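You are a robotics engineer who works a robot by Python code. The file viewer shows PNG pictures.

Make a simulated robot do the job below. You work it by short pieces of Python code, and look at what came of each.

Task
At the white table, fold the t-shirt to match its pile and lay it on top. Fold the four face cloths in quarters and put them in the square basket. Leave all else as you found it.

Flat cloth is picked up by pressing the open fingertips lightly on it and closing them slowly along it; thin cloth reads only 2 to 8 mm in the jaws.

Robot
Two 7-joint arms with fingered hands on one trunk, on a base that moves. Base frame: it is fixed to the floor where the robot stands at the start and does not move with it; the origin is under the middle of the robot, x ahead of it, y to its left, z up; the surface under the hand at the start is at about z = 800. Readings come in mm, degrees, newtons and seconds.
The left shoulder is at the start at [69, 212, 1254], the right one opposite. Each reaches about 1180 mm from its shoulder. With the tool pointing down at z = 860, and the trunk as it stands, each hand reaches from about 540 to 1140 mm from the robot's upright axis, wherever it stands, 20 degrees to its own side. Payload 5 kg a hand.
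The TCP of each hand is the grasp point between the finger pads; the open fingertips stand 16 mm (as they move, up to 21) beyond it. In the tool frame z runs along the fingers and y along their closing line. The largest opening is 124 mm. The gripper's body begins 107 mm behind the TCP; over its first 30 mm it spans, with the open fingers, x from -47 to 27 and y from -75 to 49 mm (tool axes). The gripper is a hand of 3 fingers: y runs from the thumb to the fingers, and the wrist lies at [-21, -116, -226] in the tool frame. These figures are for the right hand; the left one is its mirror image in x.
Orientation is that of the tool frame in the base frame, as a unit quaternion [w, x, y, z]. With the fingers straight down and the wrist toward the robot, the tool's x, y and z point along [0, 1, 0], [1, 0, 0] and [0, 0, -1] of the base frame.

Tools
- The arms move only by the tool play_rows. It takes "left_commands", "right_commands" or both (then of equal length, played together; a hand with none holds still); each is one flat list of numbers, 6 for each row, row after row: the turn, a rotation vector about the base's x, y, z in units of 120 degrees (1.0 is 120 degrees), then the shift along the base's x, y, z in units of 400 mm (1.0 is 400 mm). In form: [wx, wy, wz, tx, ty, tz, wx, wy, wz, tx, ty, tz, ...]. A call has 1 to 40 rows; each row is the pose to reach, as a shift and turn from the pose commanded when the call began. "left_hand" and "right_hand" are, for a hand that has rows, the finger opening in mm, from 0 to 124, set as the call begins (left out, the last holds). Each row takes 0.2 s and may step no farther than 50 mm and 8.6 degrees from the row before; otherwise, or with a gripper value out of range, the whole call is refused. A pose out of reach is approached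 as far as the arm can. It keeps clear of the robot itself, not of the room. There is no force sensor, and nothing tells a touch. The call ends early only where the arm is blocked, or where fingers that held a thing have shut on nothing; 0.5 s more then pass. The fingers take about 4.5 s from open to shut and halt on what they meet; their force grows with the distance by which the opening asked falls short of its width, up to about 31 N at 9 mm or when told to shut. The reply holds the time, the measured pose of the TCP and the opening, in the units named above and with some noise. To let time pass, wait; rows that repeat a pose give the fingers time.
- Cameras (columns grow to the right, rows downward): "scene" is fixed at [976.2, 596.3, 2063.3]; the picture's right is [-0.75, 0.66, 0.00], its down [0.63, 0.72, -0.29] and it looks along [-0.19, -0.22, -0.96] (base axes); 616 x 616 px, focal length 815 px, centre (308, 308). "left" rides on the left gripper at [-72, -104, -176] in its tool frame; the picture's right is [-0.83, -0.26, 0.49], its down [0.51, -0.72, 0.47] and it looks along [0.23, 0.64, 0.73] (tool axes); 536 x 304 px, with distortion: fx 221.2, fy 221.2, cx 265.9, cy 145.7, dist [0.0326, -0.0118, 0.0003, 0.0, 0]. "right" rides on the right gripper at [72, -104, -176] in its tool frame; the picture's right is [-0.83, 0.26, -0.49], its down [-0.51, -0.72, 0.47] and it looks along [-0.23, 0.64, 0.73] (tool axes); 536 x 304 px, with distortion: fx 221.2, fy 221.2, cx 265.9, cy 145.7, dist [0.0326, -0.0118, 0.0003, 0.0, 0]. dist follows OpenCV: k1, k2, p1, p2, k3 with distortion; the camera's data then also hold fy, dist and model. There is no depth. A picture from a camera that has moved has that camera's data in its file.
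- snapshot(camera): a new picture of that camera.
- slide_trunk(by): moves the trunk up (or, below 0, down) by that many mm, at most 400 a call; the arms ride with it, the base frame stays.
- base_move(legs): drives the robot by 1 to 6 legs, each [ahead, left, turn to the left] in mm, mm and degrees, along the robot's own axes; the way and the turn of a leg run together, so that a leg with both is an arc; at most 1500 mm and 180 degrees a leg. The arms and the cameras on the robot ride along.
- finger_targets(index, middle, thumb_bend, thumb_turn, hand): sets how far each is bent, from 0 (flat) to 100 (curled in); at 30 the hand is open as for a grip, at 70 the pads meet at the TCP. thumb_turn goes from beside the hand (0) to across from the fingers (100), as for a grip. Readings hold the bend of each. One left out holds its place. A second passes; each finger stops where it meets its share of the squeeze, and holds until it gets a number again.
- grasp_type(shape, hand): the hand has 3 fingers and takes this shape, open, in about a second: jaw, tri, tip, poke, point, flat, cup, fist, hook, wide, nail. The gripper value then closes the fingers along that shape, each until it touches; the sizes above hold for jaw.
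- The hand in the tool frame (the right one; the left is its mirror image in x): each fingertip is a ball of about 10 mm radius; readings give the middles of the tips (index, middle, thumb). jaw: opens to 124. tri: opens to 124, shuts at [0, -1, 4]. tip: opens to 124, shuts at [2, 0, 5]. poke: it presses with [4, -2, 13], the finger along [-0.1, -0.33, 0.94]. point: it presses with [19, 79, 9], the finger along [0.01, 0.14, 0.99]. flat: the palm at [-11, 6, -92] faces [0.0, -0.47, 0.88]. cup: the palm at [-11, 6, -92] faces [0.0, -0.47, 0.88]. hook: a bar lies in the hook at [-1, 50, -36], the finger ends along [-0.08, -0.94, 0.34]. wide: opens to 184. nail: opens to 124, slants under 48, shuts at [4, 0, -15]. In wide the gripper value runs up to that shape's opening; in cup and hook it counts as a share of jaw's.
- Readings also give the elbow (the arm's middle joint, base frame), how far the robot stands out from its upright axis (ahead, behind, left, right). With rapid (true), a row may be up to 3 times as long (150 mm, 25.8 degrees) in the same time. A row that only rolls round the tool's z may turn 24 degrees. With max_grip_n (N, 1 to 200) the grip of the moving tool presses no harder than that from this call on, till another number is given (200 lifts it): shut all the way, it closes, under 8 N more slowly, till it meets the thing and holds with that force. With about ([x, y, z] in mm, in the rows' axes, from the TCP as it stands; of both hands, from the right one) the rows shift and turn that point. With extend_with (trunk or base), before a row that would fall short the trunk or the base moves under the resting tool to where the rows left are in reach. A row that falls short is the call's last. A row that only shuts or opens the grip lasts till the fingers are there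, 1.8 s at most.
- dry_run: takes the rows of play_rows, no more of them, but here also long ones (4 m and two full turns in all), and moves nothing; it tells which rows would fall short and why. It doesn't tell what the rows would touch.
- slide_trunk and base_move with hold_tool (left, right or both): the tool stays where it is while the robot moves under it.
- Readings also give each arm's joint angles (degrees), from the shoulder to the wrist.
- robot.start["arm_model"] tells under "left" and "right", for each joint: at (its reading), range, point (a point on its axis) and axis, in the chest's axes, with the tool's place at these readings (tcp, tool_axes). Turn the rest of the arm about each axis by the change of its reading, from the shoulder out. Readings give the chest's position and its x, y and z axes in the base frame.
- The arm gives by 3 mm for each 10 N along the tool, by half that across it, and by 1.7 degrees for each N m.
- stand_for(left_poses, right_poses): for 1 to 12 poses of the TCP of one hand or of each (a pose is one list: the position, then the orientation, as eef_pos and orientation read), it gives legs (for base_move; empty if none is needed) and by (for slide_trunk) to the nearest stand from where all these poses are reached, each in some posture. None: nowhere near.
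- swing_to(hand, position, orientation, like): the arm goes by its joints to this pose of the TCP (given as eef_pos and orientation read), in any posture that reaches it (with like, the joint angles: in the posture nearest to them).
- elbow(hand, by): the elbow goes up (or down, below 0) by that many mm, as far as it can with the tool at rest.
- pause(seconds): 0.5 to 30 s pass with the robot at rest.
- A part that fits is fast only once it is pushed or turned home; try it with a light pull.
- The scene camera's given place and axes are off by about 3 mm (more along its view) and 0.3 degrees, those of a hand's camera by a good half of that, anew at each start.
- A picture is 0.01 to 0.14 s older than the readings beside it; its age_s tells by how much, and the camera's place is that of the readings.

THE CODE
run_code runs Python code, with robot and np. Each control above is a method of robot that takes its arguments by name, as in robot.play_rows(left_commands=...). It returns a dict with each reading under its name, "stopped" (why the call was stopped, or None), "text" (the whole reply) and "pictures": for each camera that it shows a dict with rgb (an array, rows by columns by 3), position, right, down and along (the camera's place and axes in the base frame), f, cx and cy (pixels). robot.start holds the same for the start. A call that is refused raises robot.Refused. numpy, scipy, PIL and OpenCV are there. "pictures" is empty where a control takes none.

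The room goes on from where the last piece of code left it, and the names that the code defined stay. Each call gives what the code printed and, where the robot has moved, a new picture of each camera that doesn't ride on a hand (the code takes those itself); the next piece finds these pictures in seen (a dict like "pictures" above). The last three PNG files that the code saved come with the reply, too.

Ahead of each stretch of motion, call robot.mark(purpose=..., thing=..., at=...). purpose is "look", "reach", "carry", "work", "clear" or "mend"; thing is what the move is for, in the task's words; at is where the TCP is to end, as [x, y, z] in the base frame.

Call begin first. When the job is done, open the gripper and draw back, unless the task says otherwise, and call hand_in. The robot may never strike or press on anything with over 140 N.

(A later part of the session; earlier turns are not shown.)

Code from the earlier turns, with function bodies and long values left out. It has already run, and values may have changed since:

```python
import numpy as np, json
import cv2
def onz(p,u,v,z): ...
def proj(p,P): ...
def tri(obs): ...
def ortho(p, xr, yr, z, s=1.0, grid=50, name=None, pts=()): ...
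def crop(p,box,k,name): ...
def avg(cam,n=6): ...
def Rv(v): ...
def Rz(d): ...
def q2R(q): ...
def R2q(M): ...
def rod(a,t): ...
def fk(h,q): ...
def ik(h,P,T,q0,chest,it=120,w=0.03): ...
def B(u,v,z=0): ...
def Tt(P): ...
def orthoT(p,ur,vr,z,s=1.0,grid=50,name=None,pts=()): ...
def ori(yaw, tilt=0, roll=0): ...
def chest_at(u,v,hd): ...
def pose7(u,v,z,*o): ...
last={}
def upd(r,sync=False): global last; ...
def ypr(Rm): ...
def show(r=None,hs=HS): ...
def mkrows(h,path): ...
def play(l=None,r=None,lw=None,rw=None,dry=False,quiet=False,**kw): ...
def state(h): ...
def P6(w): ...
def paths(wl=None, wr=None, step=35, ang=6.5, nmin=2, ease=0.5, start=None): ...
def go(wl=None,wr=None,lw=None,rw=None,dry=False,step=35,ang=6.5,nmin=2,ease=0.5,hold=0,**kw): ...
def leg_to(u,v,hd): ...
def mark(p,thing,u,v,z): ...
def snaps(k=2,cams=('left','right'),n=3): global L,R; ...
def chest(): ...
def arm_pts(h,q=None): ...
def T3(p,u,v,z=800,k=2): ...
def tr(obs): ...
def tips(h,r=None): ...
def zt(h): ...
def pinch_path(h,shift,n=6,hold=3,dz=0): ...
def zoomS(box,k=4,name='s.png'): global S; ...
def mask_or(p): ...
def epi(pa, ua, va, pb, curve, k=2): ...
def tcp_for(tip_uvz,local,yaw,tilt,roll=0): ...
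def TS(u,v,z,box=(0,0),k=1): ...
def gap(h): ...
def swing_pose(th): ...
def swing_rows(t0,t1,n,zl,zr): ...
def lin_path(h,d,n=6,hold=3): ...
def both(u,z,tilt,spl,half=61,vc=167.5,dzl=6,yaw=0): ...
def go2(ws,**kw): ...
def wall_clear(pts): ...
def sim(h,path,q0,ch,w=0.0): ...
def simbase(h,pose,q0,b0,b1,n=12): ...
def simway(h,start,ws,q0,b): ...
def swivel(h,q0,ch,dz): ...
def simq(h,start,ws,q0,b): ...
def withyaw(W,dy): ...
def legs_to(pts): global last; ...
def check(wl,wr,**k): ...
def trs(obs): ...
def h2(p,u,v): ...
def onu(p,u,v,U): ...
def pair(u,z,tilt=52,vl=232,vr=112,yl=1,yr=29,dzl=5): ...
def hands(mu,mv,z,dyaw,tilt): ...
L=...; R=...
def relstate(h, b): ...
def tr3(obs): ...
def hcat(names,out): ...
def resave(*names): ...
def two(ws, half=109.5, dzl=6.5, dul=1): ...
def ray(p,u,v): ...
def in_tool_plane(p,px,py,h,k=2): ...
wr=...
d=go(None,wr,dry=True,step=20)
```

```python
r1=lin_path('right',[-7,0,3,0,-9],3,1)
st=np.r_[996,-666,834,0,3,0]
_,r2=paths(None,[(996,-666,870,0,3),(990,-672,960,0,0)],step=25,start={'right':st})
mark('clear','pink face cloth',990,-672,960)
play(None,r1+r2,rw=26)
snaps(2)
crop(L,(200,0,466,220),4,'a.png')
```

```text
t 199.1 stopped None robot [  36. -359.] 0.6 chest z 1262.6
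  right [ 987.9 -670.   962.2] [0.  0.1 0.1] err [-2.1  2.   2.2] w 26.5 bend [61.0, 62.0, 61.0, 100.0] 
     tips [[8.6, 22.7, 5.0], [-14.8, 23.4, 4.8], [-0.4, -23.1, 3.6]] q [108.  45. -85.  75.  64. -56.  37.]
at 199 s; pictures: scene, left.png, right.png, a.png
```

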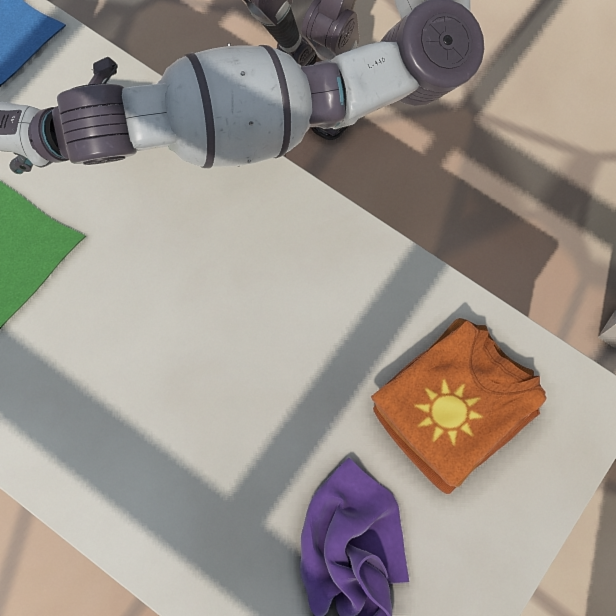

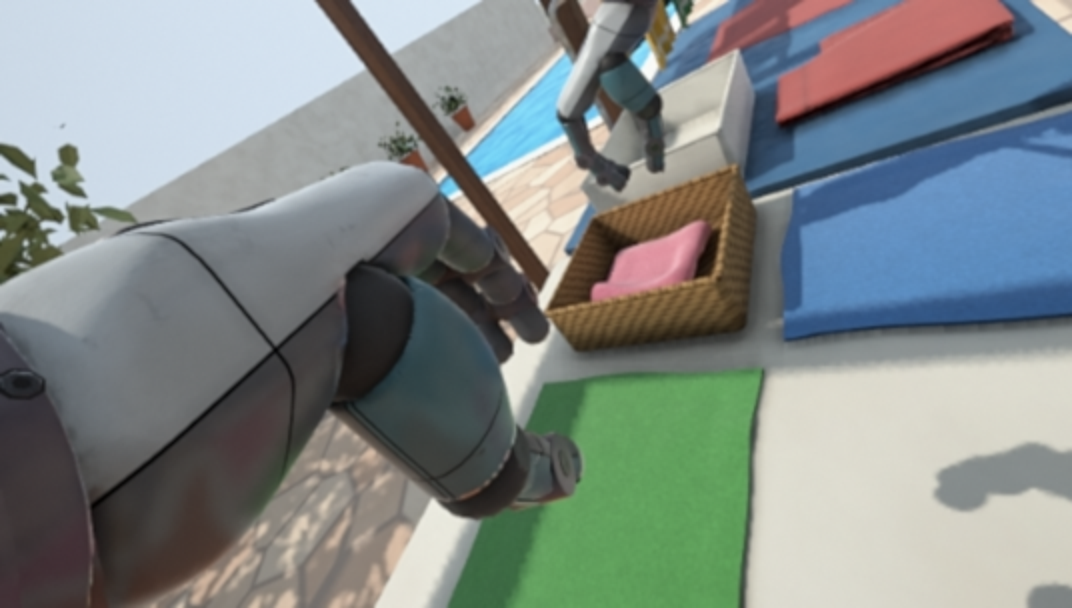

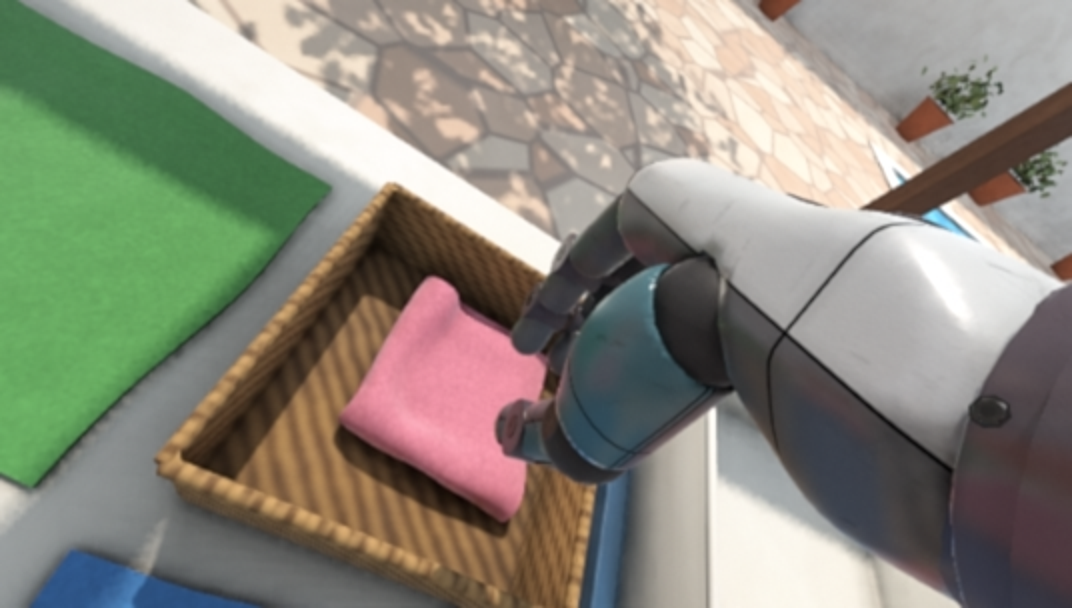

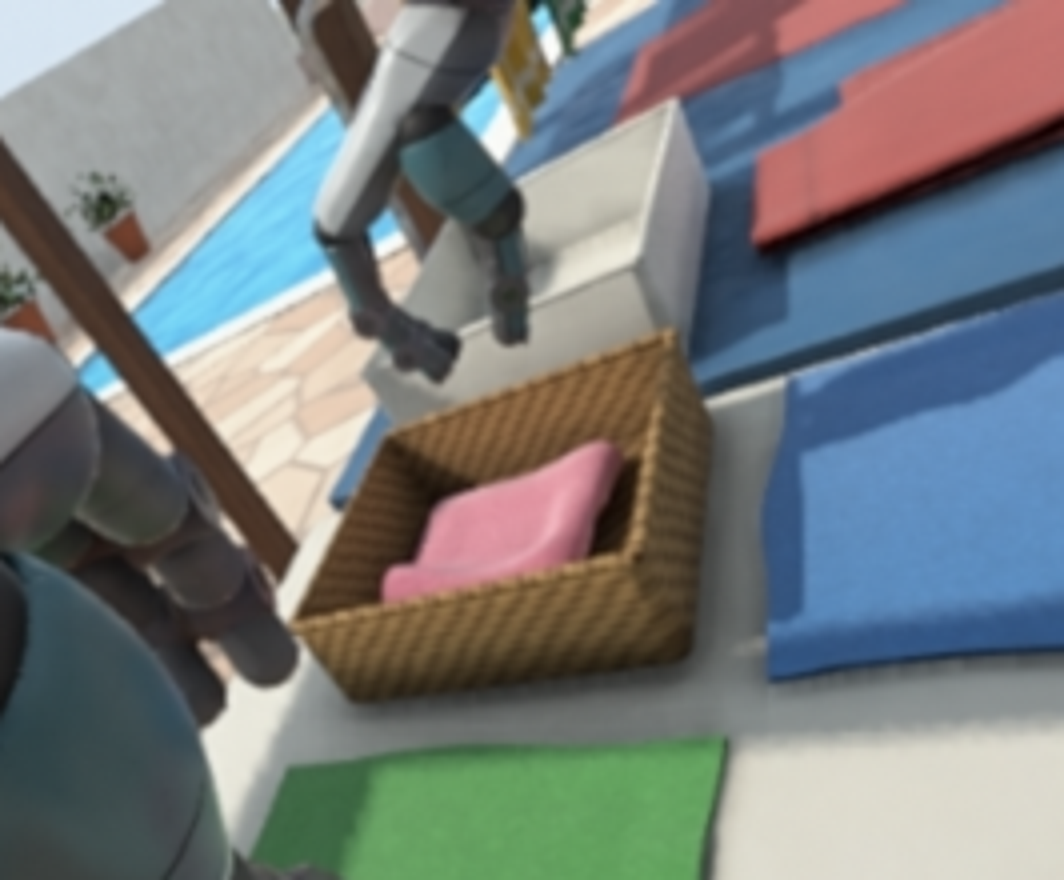

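```python
R7,L7=R,L
crop(R,(120,110,330,290),5,'a.png')
orthoT(R,(880,1180),(-820,-520),825,3,50,'b.png')
print('fold right end',tr([(L,703,222),(R,512,505)]))
print('tube far end',tr([(L,595,287),(R,436,280)]))
print('far right',tr([(L,620,250),(R,548,360)]))
print([T3(R,*p,876)[:2].round().tolist() for p in [(157,460),(391,183),(185,452)]])
```

```text
fold right end (array([ 968.6, -732.9,  834.9]), [2.0, 2.0])
tube far end (array([1090. , -609.9,  857.3]), [1.3, 1.3])
far right (array([1098. , -730.8,  829.1]), [2.5, 2.5])
[[913.0, -543.0], [1133.0, -544.0], [920.0, -550.0]]
at 199 s; pictures: a.png, b.png
```

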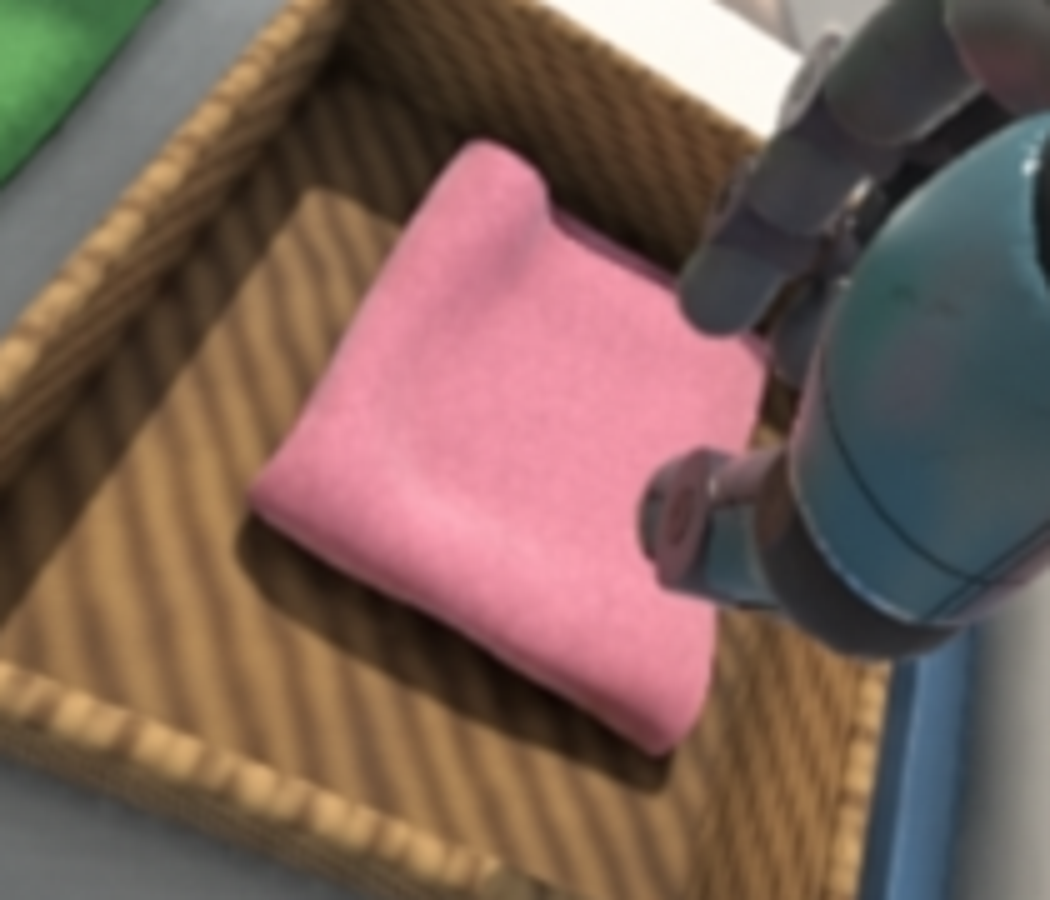

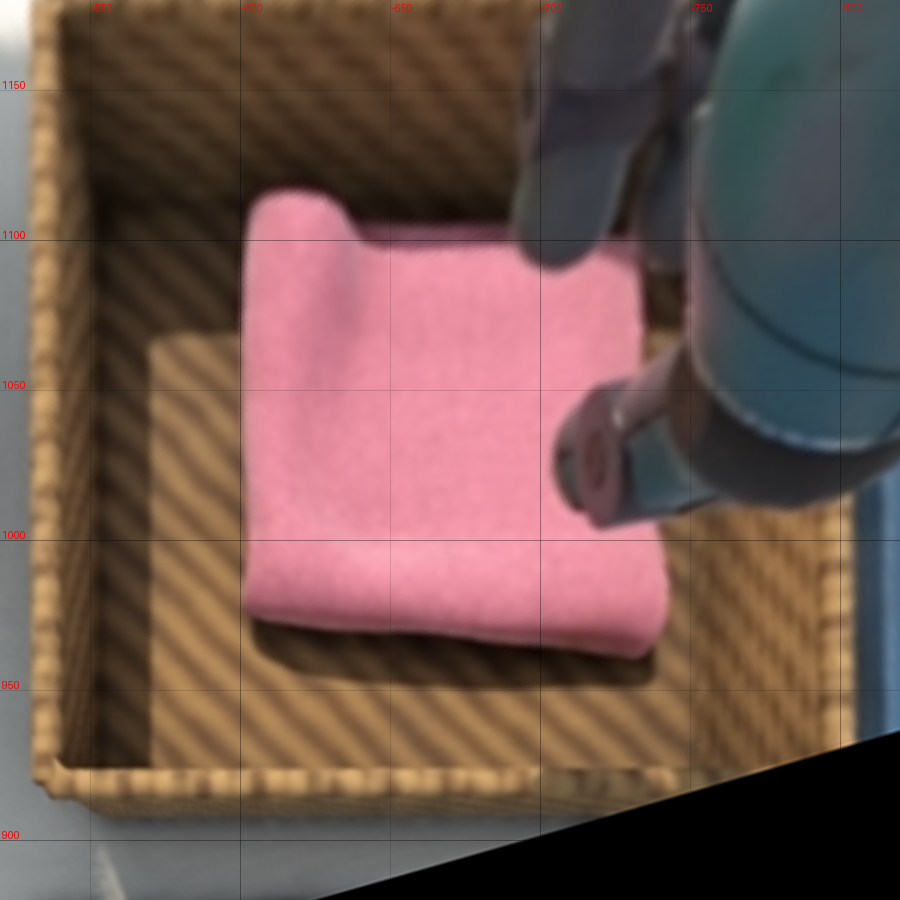

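```python
wl=[(985,-262,950,-20,8),(1022,-253,885,-3,2),(1029,-252,838,0,1)]
wr=[(1010,-540,950,0,1),(1024,-474,895,0,1),(1027,-468,832,0,0.5)]
check(wl,wr)
d=go(wl,wr,dry=True); assert 'every row is in reach' in d['text']
mark('reach','green face cloth',1029,-252,838)
go(wl,wr,rw=50)
snaps(2)
orthoT(L,(850,1250),(-560,-160),806,1.5,50,'a1.png'); orthoT(R,(850,1250),(-560,-160),800,1.5,50,'b1.png'); hcat(['a1.png','b1.png'],'a.png')
resave('left.png','right.png','a.png')
```

```text
left 13 err 0.0 wall 520 j4 85.0 q [ 95.  22. -75.  60.  44. -57.  45.] elb [ 535.    2. 1101.]
right 13 err 0.0 wall 1188 j4 75.0 q [102.  24. -89.  61.  52. -52.  51.] elb [ 547. -730. 1143.]
cams 72
every row is in reach
left fingertips at the last pose, as now bent (base frame): [[1092.0, -22.0, 834.0], [1088.0, 1.0, 834.0], [1023.0, -29.0, 834.0]]
right fingertips at the last pose, as now bent (base frame): [[1122.0, -220.0, 828.0], [1127.0, -243.0, 829.0], [1079.0, -238.0, 830.0]]
t 202.3 stopped None robot [  36. -359.] 0.6 chest z 1262.7
  left [1028.1 -249.2  839.1] [ 0.   1.2 -0.1] err [-0.9  2.8  1.1] w 48.4 bend [54.0, 54.0, 56.0, 100.0] 
     tips [[-7.6, 33.9, 4.5], [15.3, 34.8, 4.8], [-0.3, -35.0, 4.2]] q [ 94.  22. -74.  61.  43. -58.  44.]
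  right [1024.8 -466.1  833.8] [ 0.   0.7 -0.2] err [-2.2  1.9  1.8] w 49.6 bend [54.0, 54.0, 54.0, 100.0] 
     tips [[8.7, 34.7, 4.9], [-15.1, 35.6, 5.9], [-0.7, -35.6, 2.5]] q [102.  24. -89.  62.  52. -52.  51.]
at 202 s; pictures: scene, left.png, right.png, a.png
```

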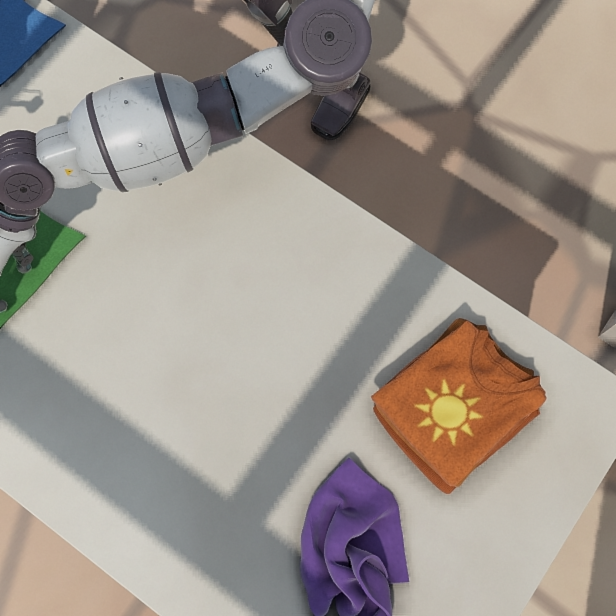

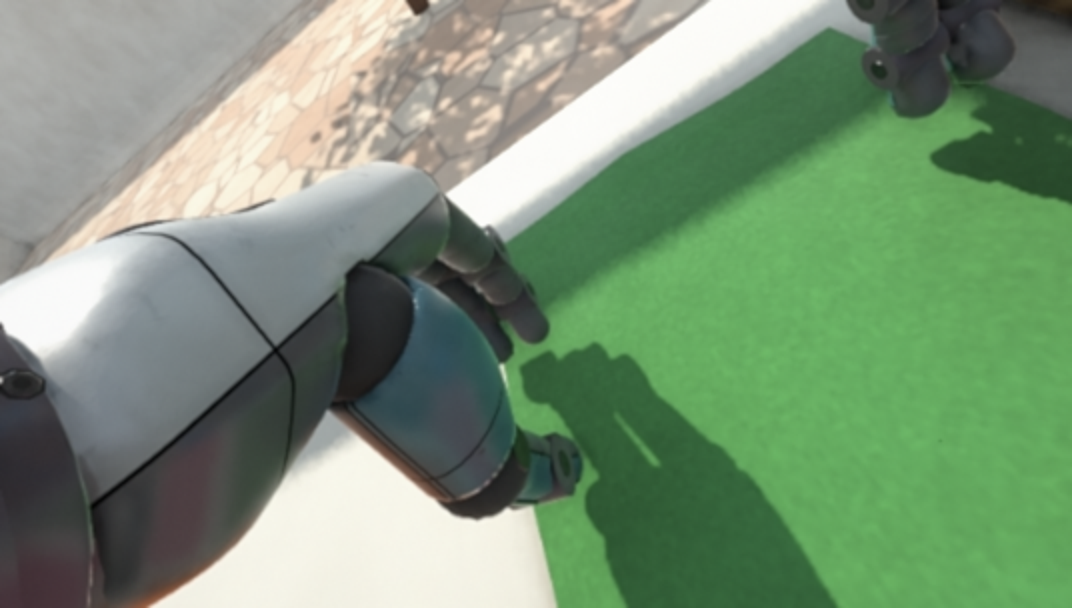

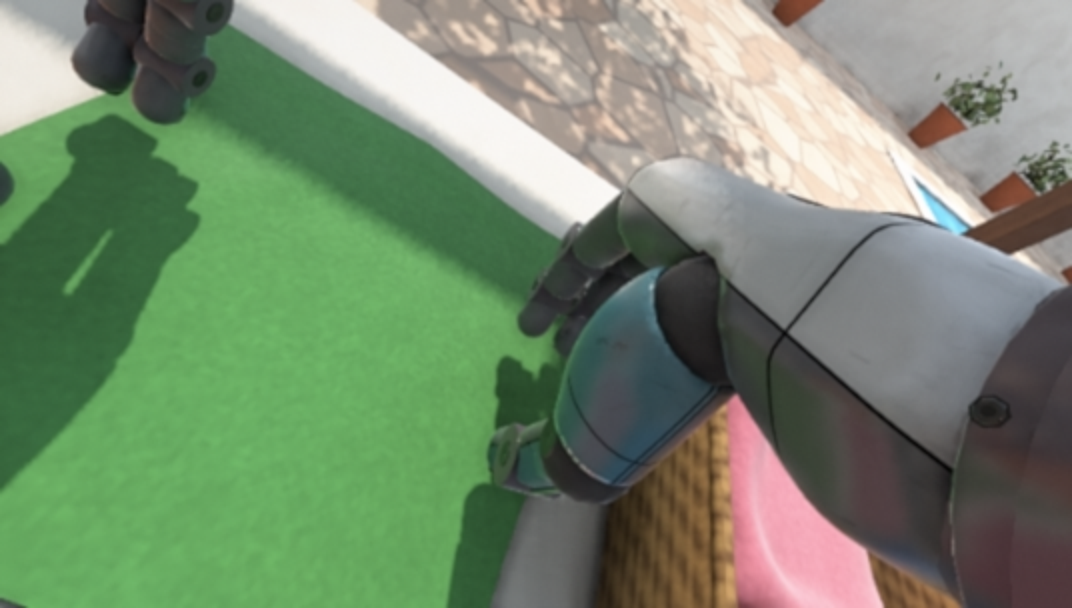

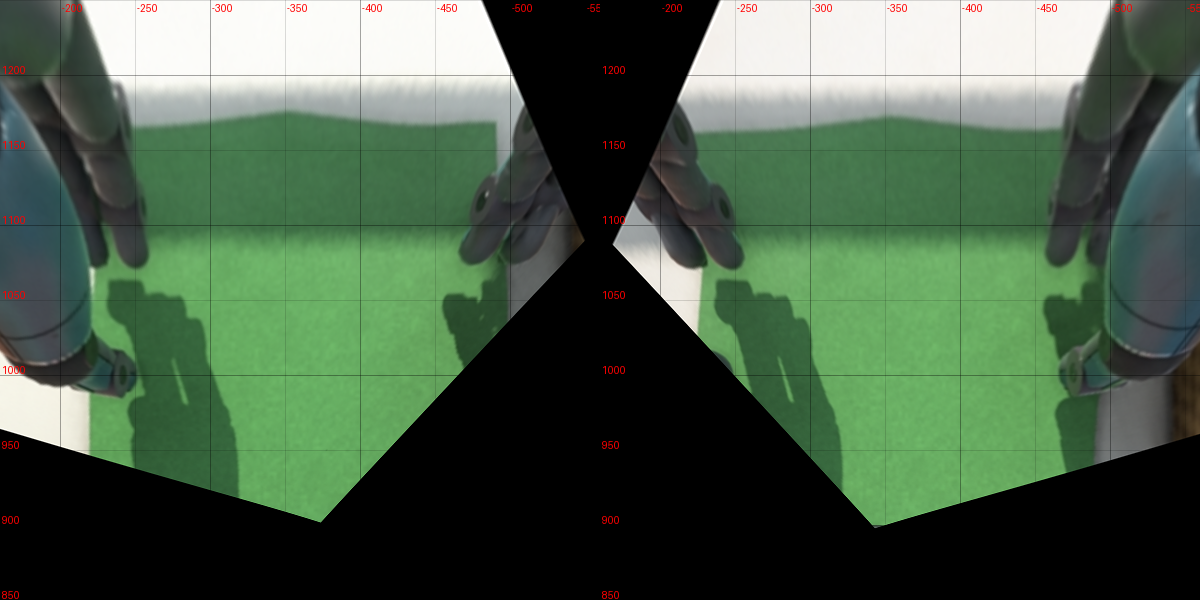

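```python
mark('reach','green face cloth',1040,-253,818.5)
go([(1040.5,-253,818.5,0,1)],[(1039,-467,811.5,0,1)],step=9,hold=1)
el=last['left_eef_pos'][2]-818.5; er=last['right_eef_pos'][2]-811.5
print(el,er)
if el>2.2 and er>2.8:
    mark('work','green face cloth',1040,-253,818.5)
    play(pinch_path('left',0,2,5),pinch_path('right',0,2,5),lw=0,rw=0)
    print(gap('left'),gap('right'))
snaps(2)
```

```text
t 203.5 stopped None robot [  36. -359.] 0.6 chest z 1262.8
  left [1038.6 -250.4  822.6] [ 0.   1.  -0.1] err [-1.9  2.6  4.1] w 49.2 bend [54.0, 54.0, 56.0, 100.0] 
     tips [[-7.6, 33.9, 4.5], [15.3, 34.8, 4.8], [0.4, -35.7, 3.5]] q [ 94.  20. -73.  56.  44. -55.  42.]
  right [1036.6 -465.   814.1] [ 0.   1.  -0.1] err [-2.4  2.   2.6] w 49.9 bend [54.0, 54.0, 53.0, 100.0] 
     tips [[8.7, 34.7, 4.9], [-15.7, 34.3, 5.4], [-0.7, -35.6, 2.5]] q [100.  22. -89.  58.  52. -50.  49.]
4.100000000000023 2.6000000000000227
at 203 s; pictures: scene, left.png, right.png
```

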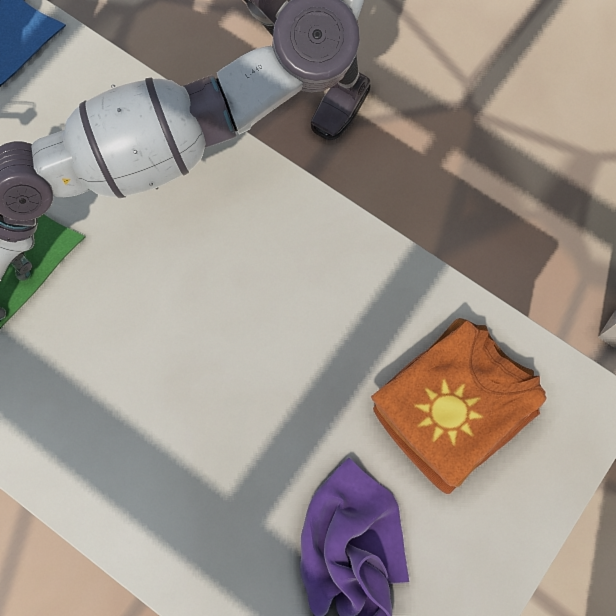

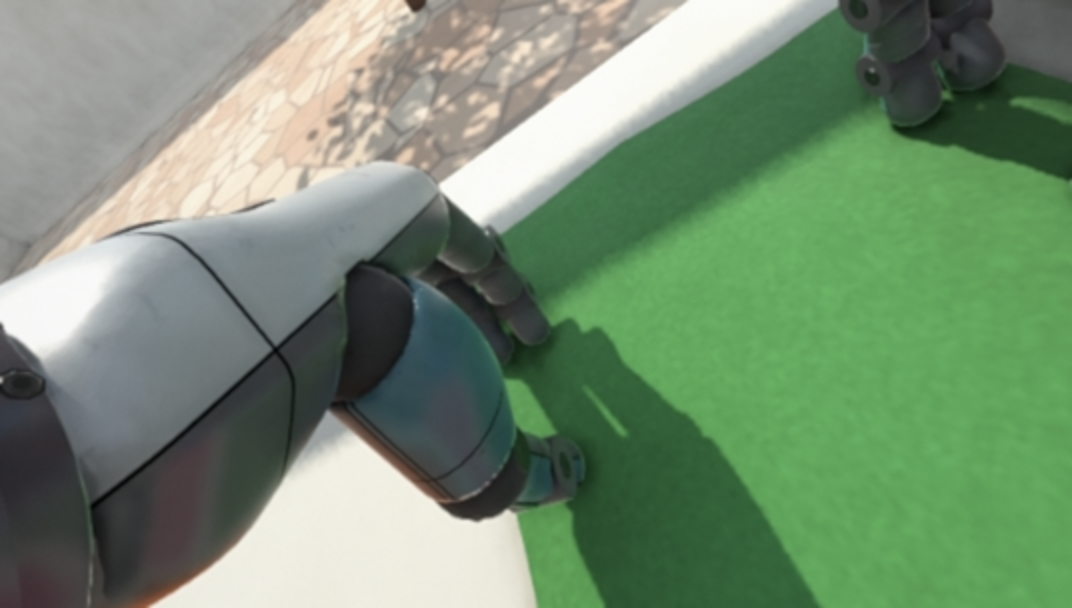

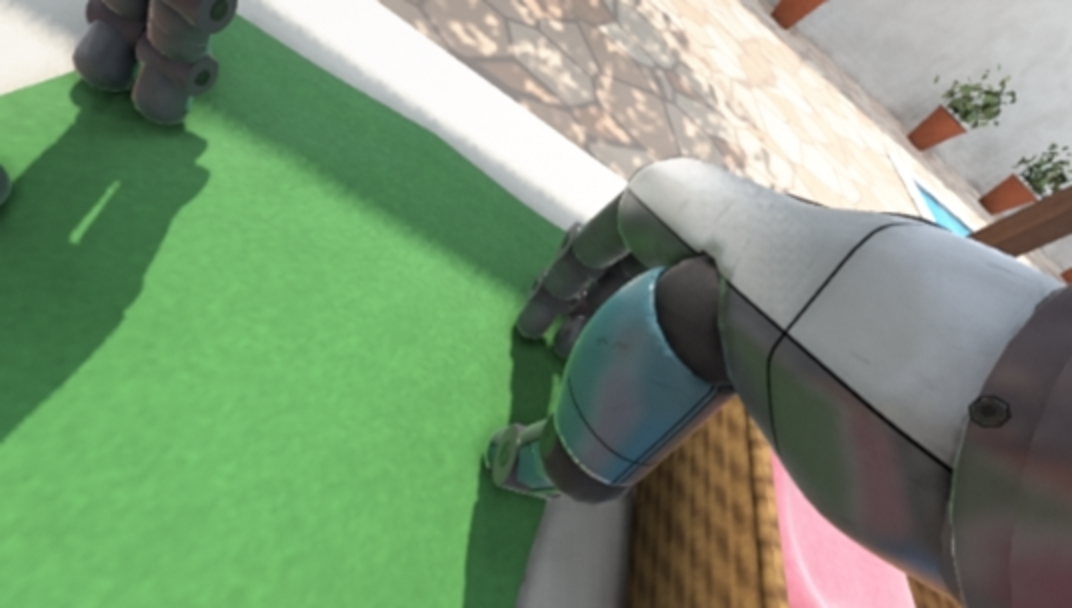

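```python
mark('work','green face cloth',1040,-253,818.5)
play(lin_path('left',[0,0,0],1,6),lin_path('right',[0,0,-2,0,0.8],1,6),lw=0,rw=0)
print(gap('left'),gap('right'))
snaps(2)
```

```text
t 205.3 stopped None robot [  36. -359.] 0.6 chest z 1262.7
  left [1039.  -251.1  823.1] [ 0.   1.1 -0.1] err [-1.5  1.9  4.6] w 7.5 bend [67.0, 69.0, 67.0, 100.0] 
     tips [[-7.9, 14.1, 5.0], [14.9, 11.4, 5.6], [0.1, -18.4, 5.1]] q [ 94.  20. -73.  56.  44. -55.  42.]
  right [1035.7 -464.7  814.7] [ 0.   1.5 -0.1] err [-3.3  2.3  5.2] w 1.8 bend [70.0, 69.0, 68.0, 100.0] 
     tips [[9.1, 7.2, 5.3], [-15.2, 10.7, 4.7], [0.4, -16.8, 4.6]] q [100.  23. -89.  58.  51. -50.  50.]
[33.5 33.3] [25.5 31.6]
at 206 s; pictures: scene, left.png, right.png
```

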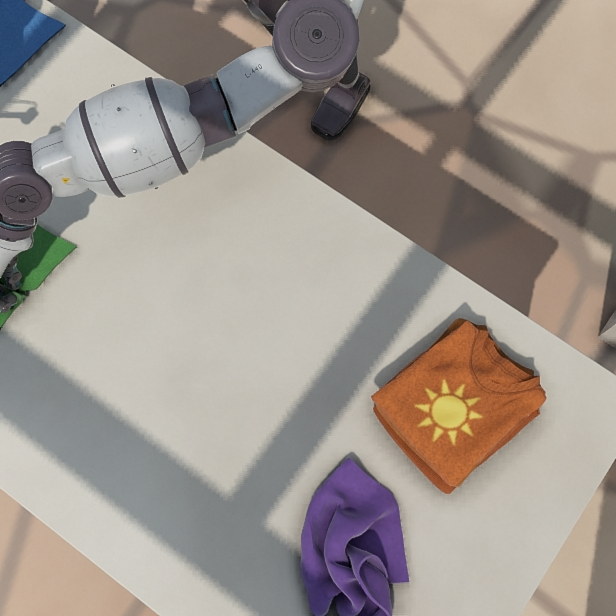

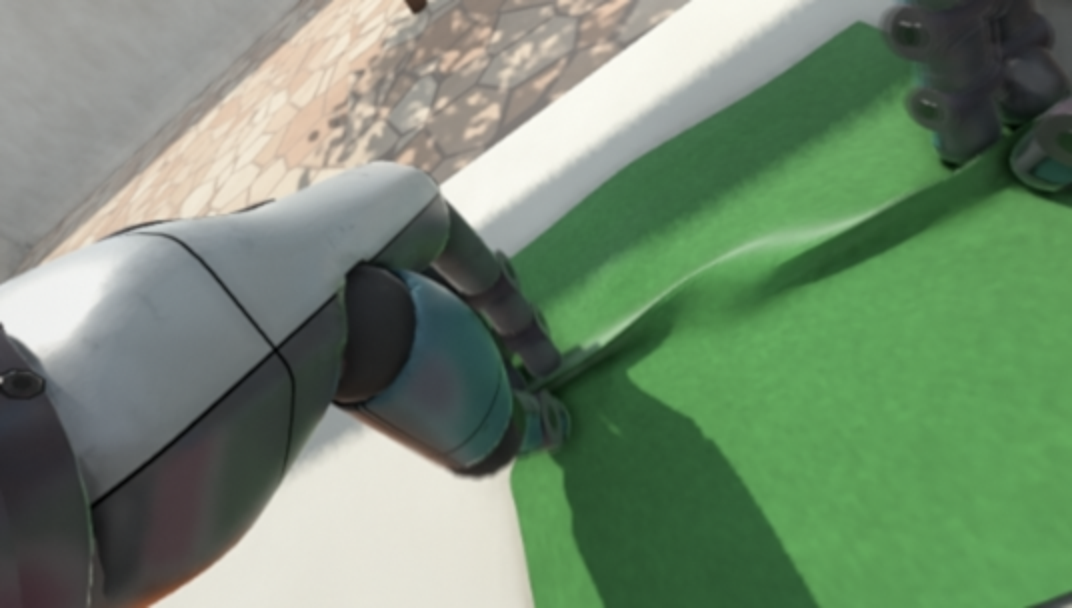

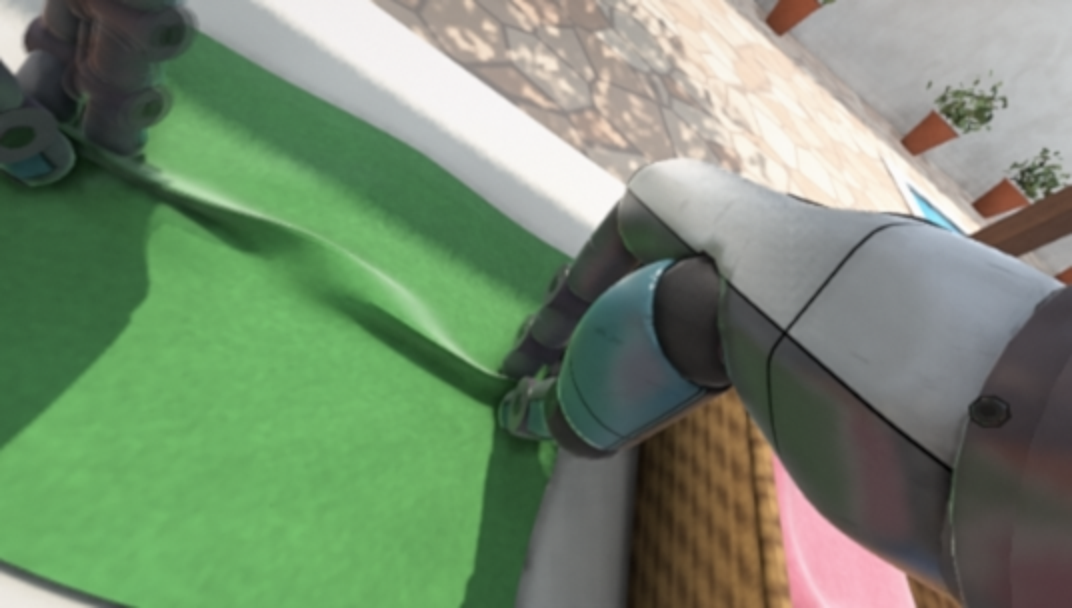

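```python
wl,wr=two([(1039,-360,860,2),(1025,-358,925,6),(975,-355,958,12)],half=108.5,dul=1.5)
check(wl,wr,step=24)
mark('work','green face cloth',*wr[-1][:3])
go(wl,wr,step=24)
print(gap('left'),gap('right'))
snaps(2)
```

```text
left 8 err 0.0 wall 572 j4 86.0 q [ 97.  32. -72.  86.  34. -65.  56.] elb [ 503.   86. 1125.]
right 8 err 0.0 wall 1187 j4 87.0 q [106.  35. -88.  87.  39. -60.  66.] elb [ 517. -811. 1187.]
cams 72
t 209.1 stopped None robot [  36. -359.] 0.6 chest z 1262.8
  left [ 974.8 -244.2  965.9] [ 0.3 12.2 -0.1] err [-1.7  2.3  1.4] w 0.0 bend [68.0, 71.0, 70.0, 100.0] 
     tips [[-9.1, 7.7, 5.8], [17.5, 1.8, 5.6], [-1.1, -13.4, 4.2]] q [ 97.  33. -72.  87.  34. -65.  57.]
  right [ 972.4 -461.7  959.5] [ 0.1 12.1 -0.2] err [-2.6  1.8  1.5] w 0.0 bend [69.0, 71.0, 69.0, 100.0] 
     tips [[7.9, 6.1, 6.4], [-16.5, 3.9, 3.7], [-0.4, -15.1, 4.7]] q [107.  35. -88.  88.  39. -60.  66.]
[22.6 24.1] [22.8 24.9]
at 210 s; pictures: scene, left.png, right.png
```

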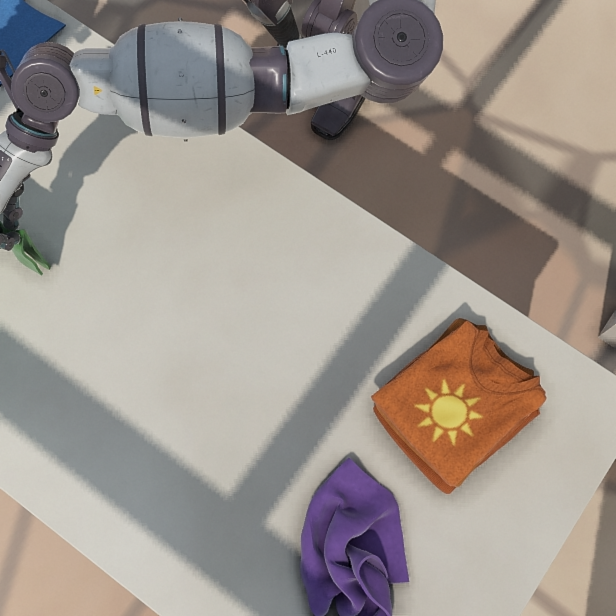

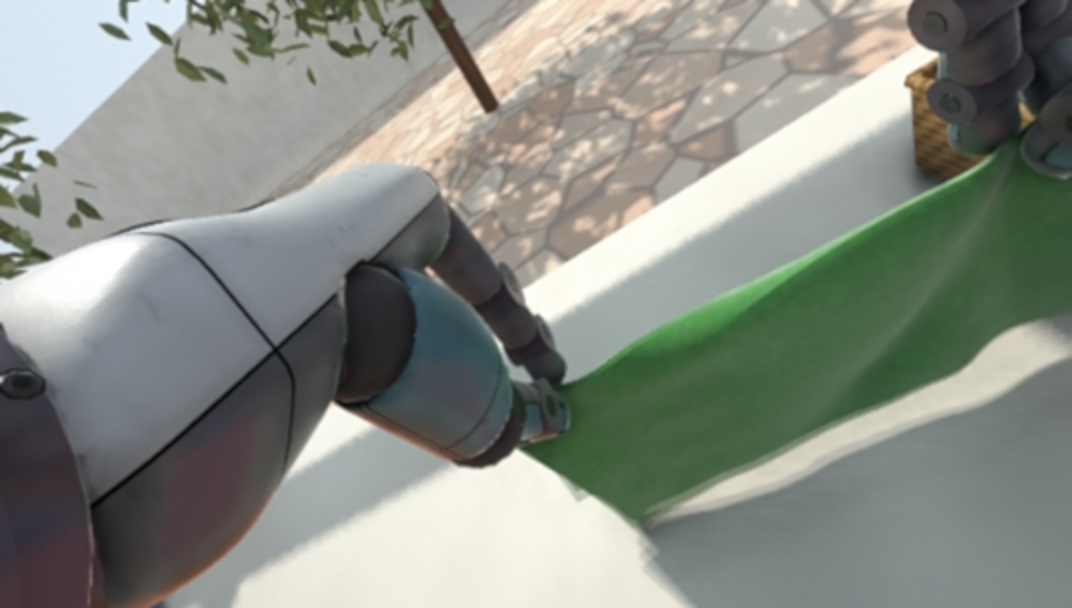

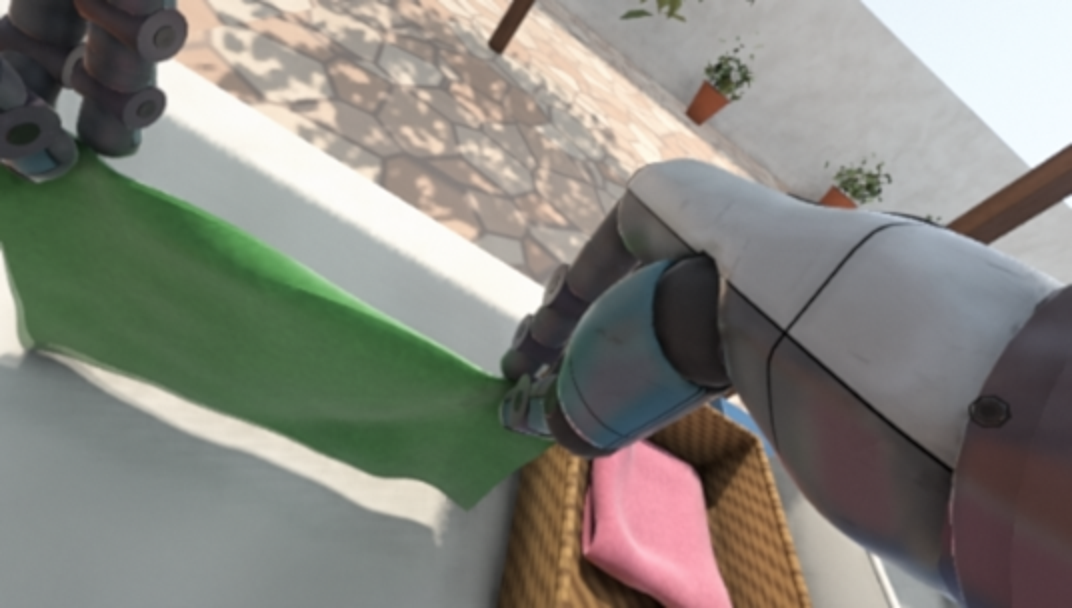

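```python
wl,wr=two([(935,-352,938,19),(892,-350,905,27),(835,-350,852,33),(785,-350,828,33)],half=108.5,dul=1.5)
check(wl,wr,step=22)
mark('work','green face cloth',*wr[-1][:3])
go(wl,wr,step=22,hold=1)
print(gap('left'),gap('right'))
snaps(2)
```

```text
left 11 err 0.0 wall 439 j4 116.0 q [ 73.  45. -77. 116. -15. -67.  86.] elb [ 369.  173. 1012.]
right 11 err 0.0 wall 1150 j4 115.0 q [ 86.  46. -94. 115. -14. -71.  97.] elb [ 423. -883. 1071.]
cams 73
t 213.4 stopped None robot [  36. -359.] 0.6 chest z 1262.4
  left [ 785.6 -239.3  835.7] [ 0.1 33.3  0.2] err [-0.9  2.2  1.2] w 0.0 bend [68.0, 71.0, 70.0, 100.0] 
     tips [[-9.5, 8.9, 5.7], [17.5, 1.8, 5.6], [-1.1, -11.9, 4.0]] q [ 73.  46. -77. 116. -15. -68.  86.]
  right [ 782.3 -456.7  829.4] [ 0.1 33.1 -0.1] err [-2.7  1.8  1.4] w 0.0 bend [68.0, 71.0, 70.0, 100.0] 
     tips [[7.9, 6.1, 6.4], [-16.5, 3.9, 3.7], [0.8, -13.6, 4.7]] q [ 86.  46. -94. 116. -14. -72.  97.]
[22.5 23.2] [21.  24.6]
at 213 s; pictures: scene, left.png, right.png
```

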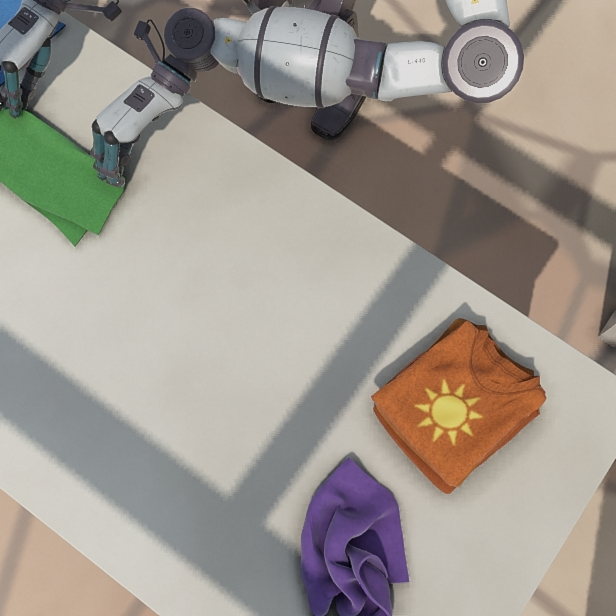

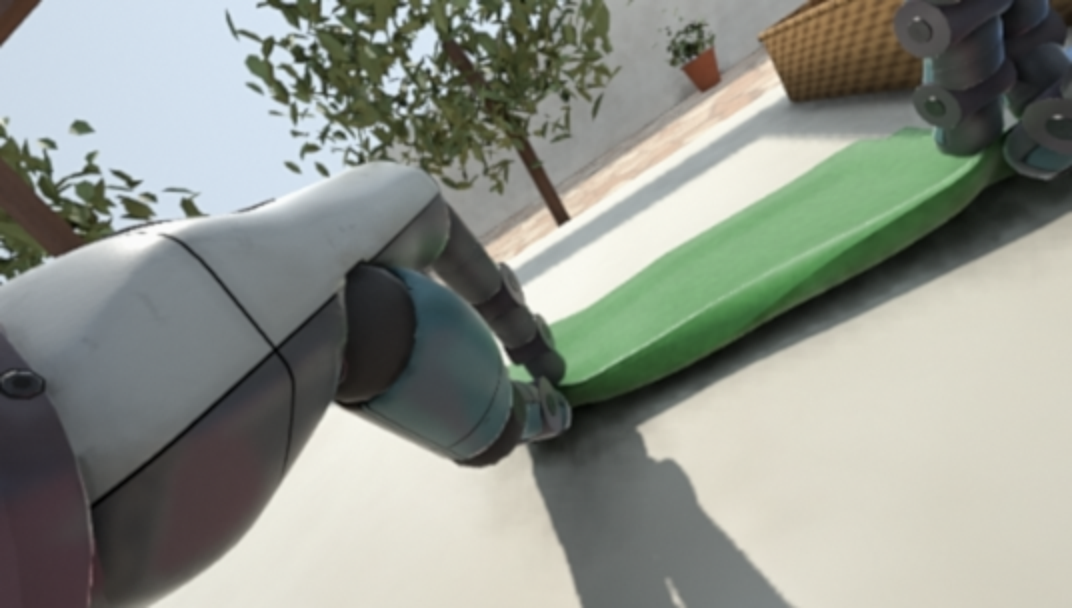

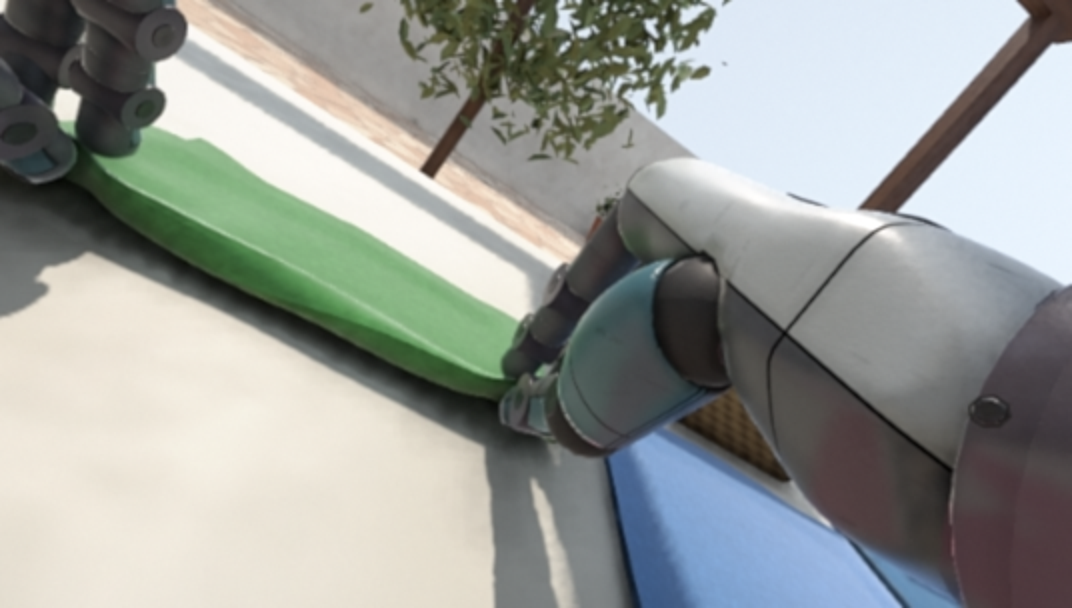

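```python
S=avg('scene',4)
orthoT(S,(720,1020),(-520,-160),803,3,50,'a.png')
orthoT(L,(720,1020),(-520,-160),810,1.8,50,'a1.png'); orthoT(R,(720,1020),(-520,-160),803,1.8,50,'b1.png'); hcat(['a1.png','b1.png'],'b.png')
```

```text
at 213 s; pictures: a1.png, b1.png, b.png
```

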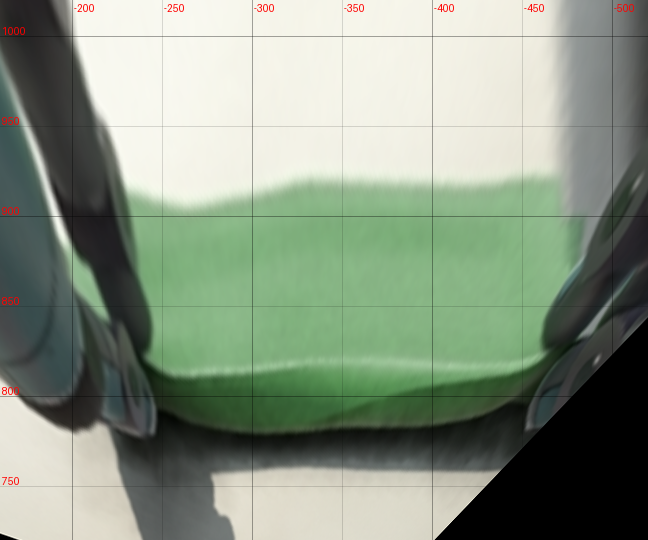

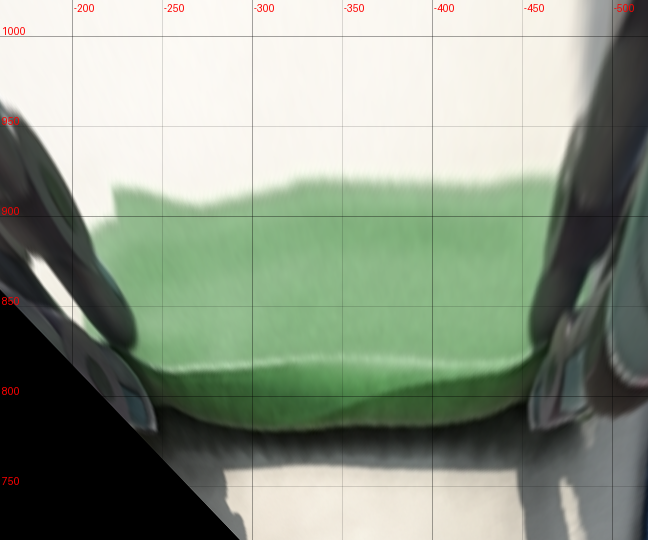

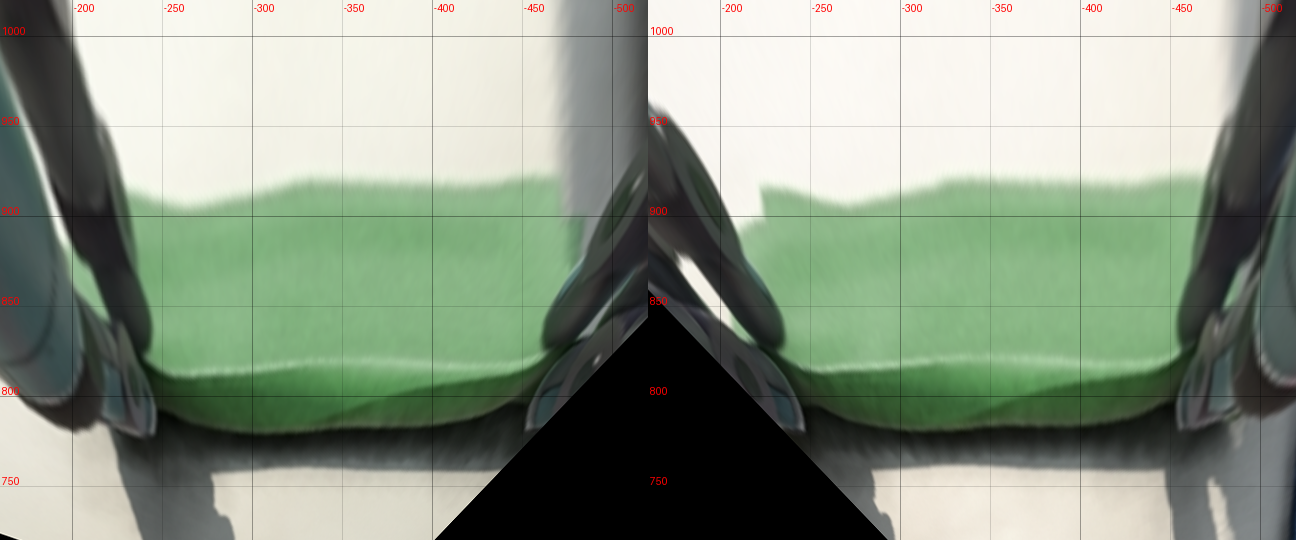

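```python
resave('a.png')
crop(S,(0,80,170,280),6,'c.png')
```

```text
at 213 s; pictures: a.png, c.png
```

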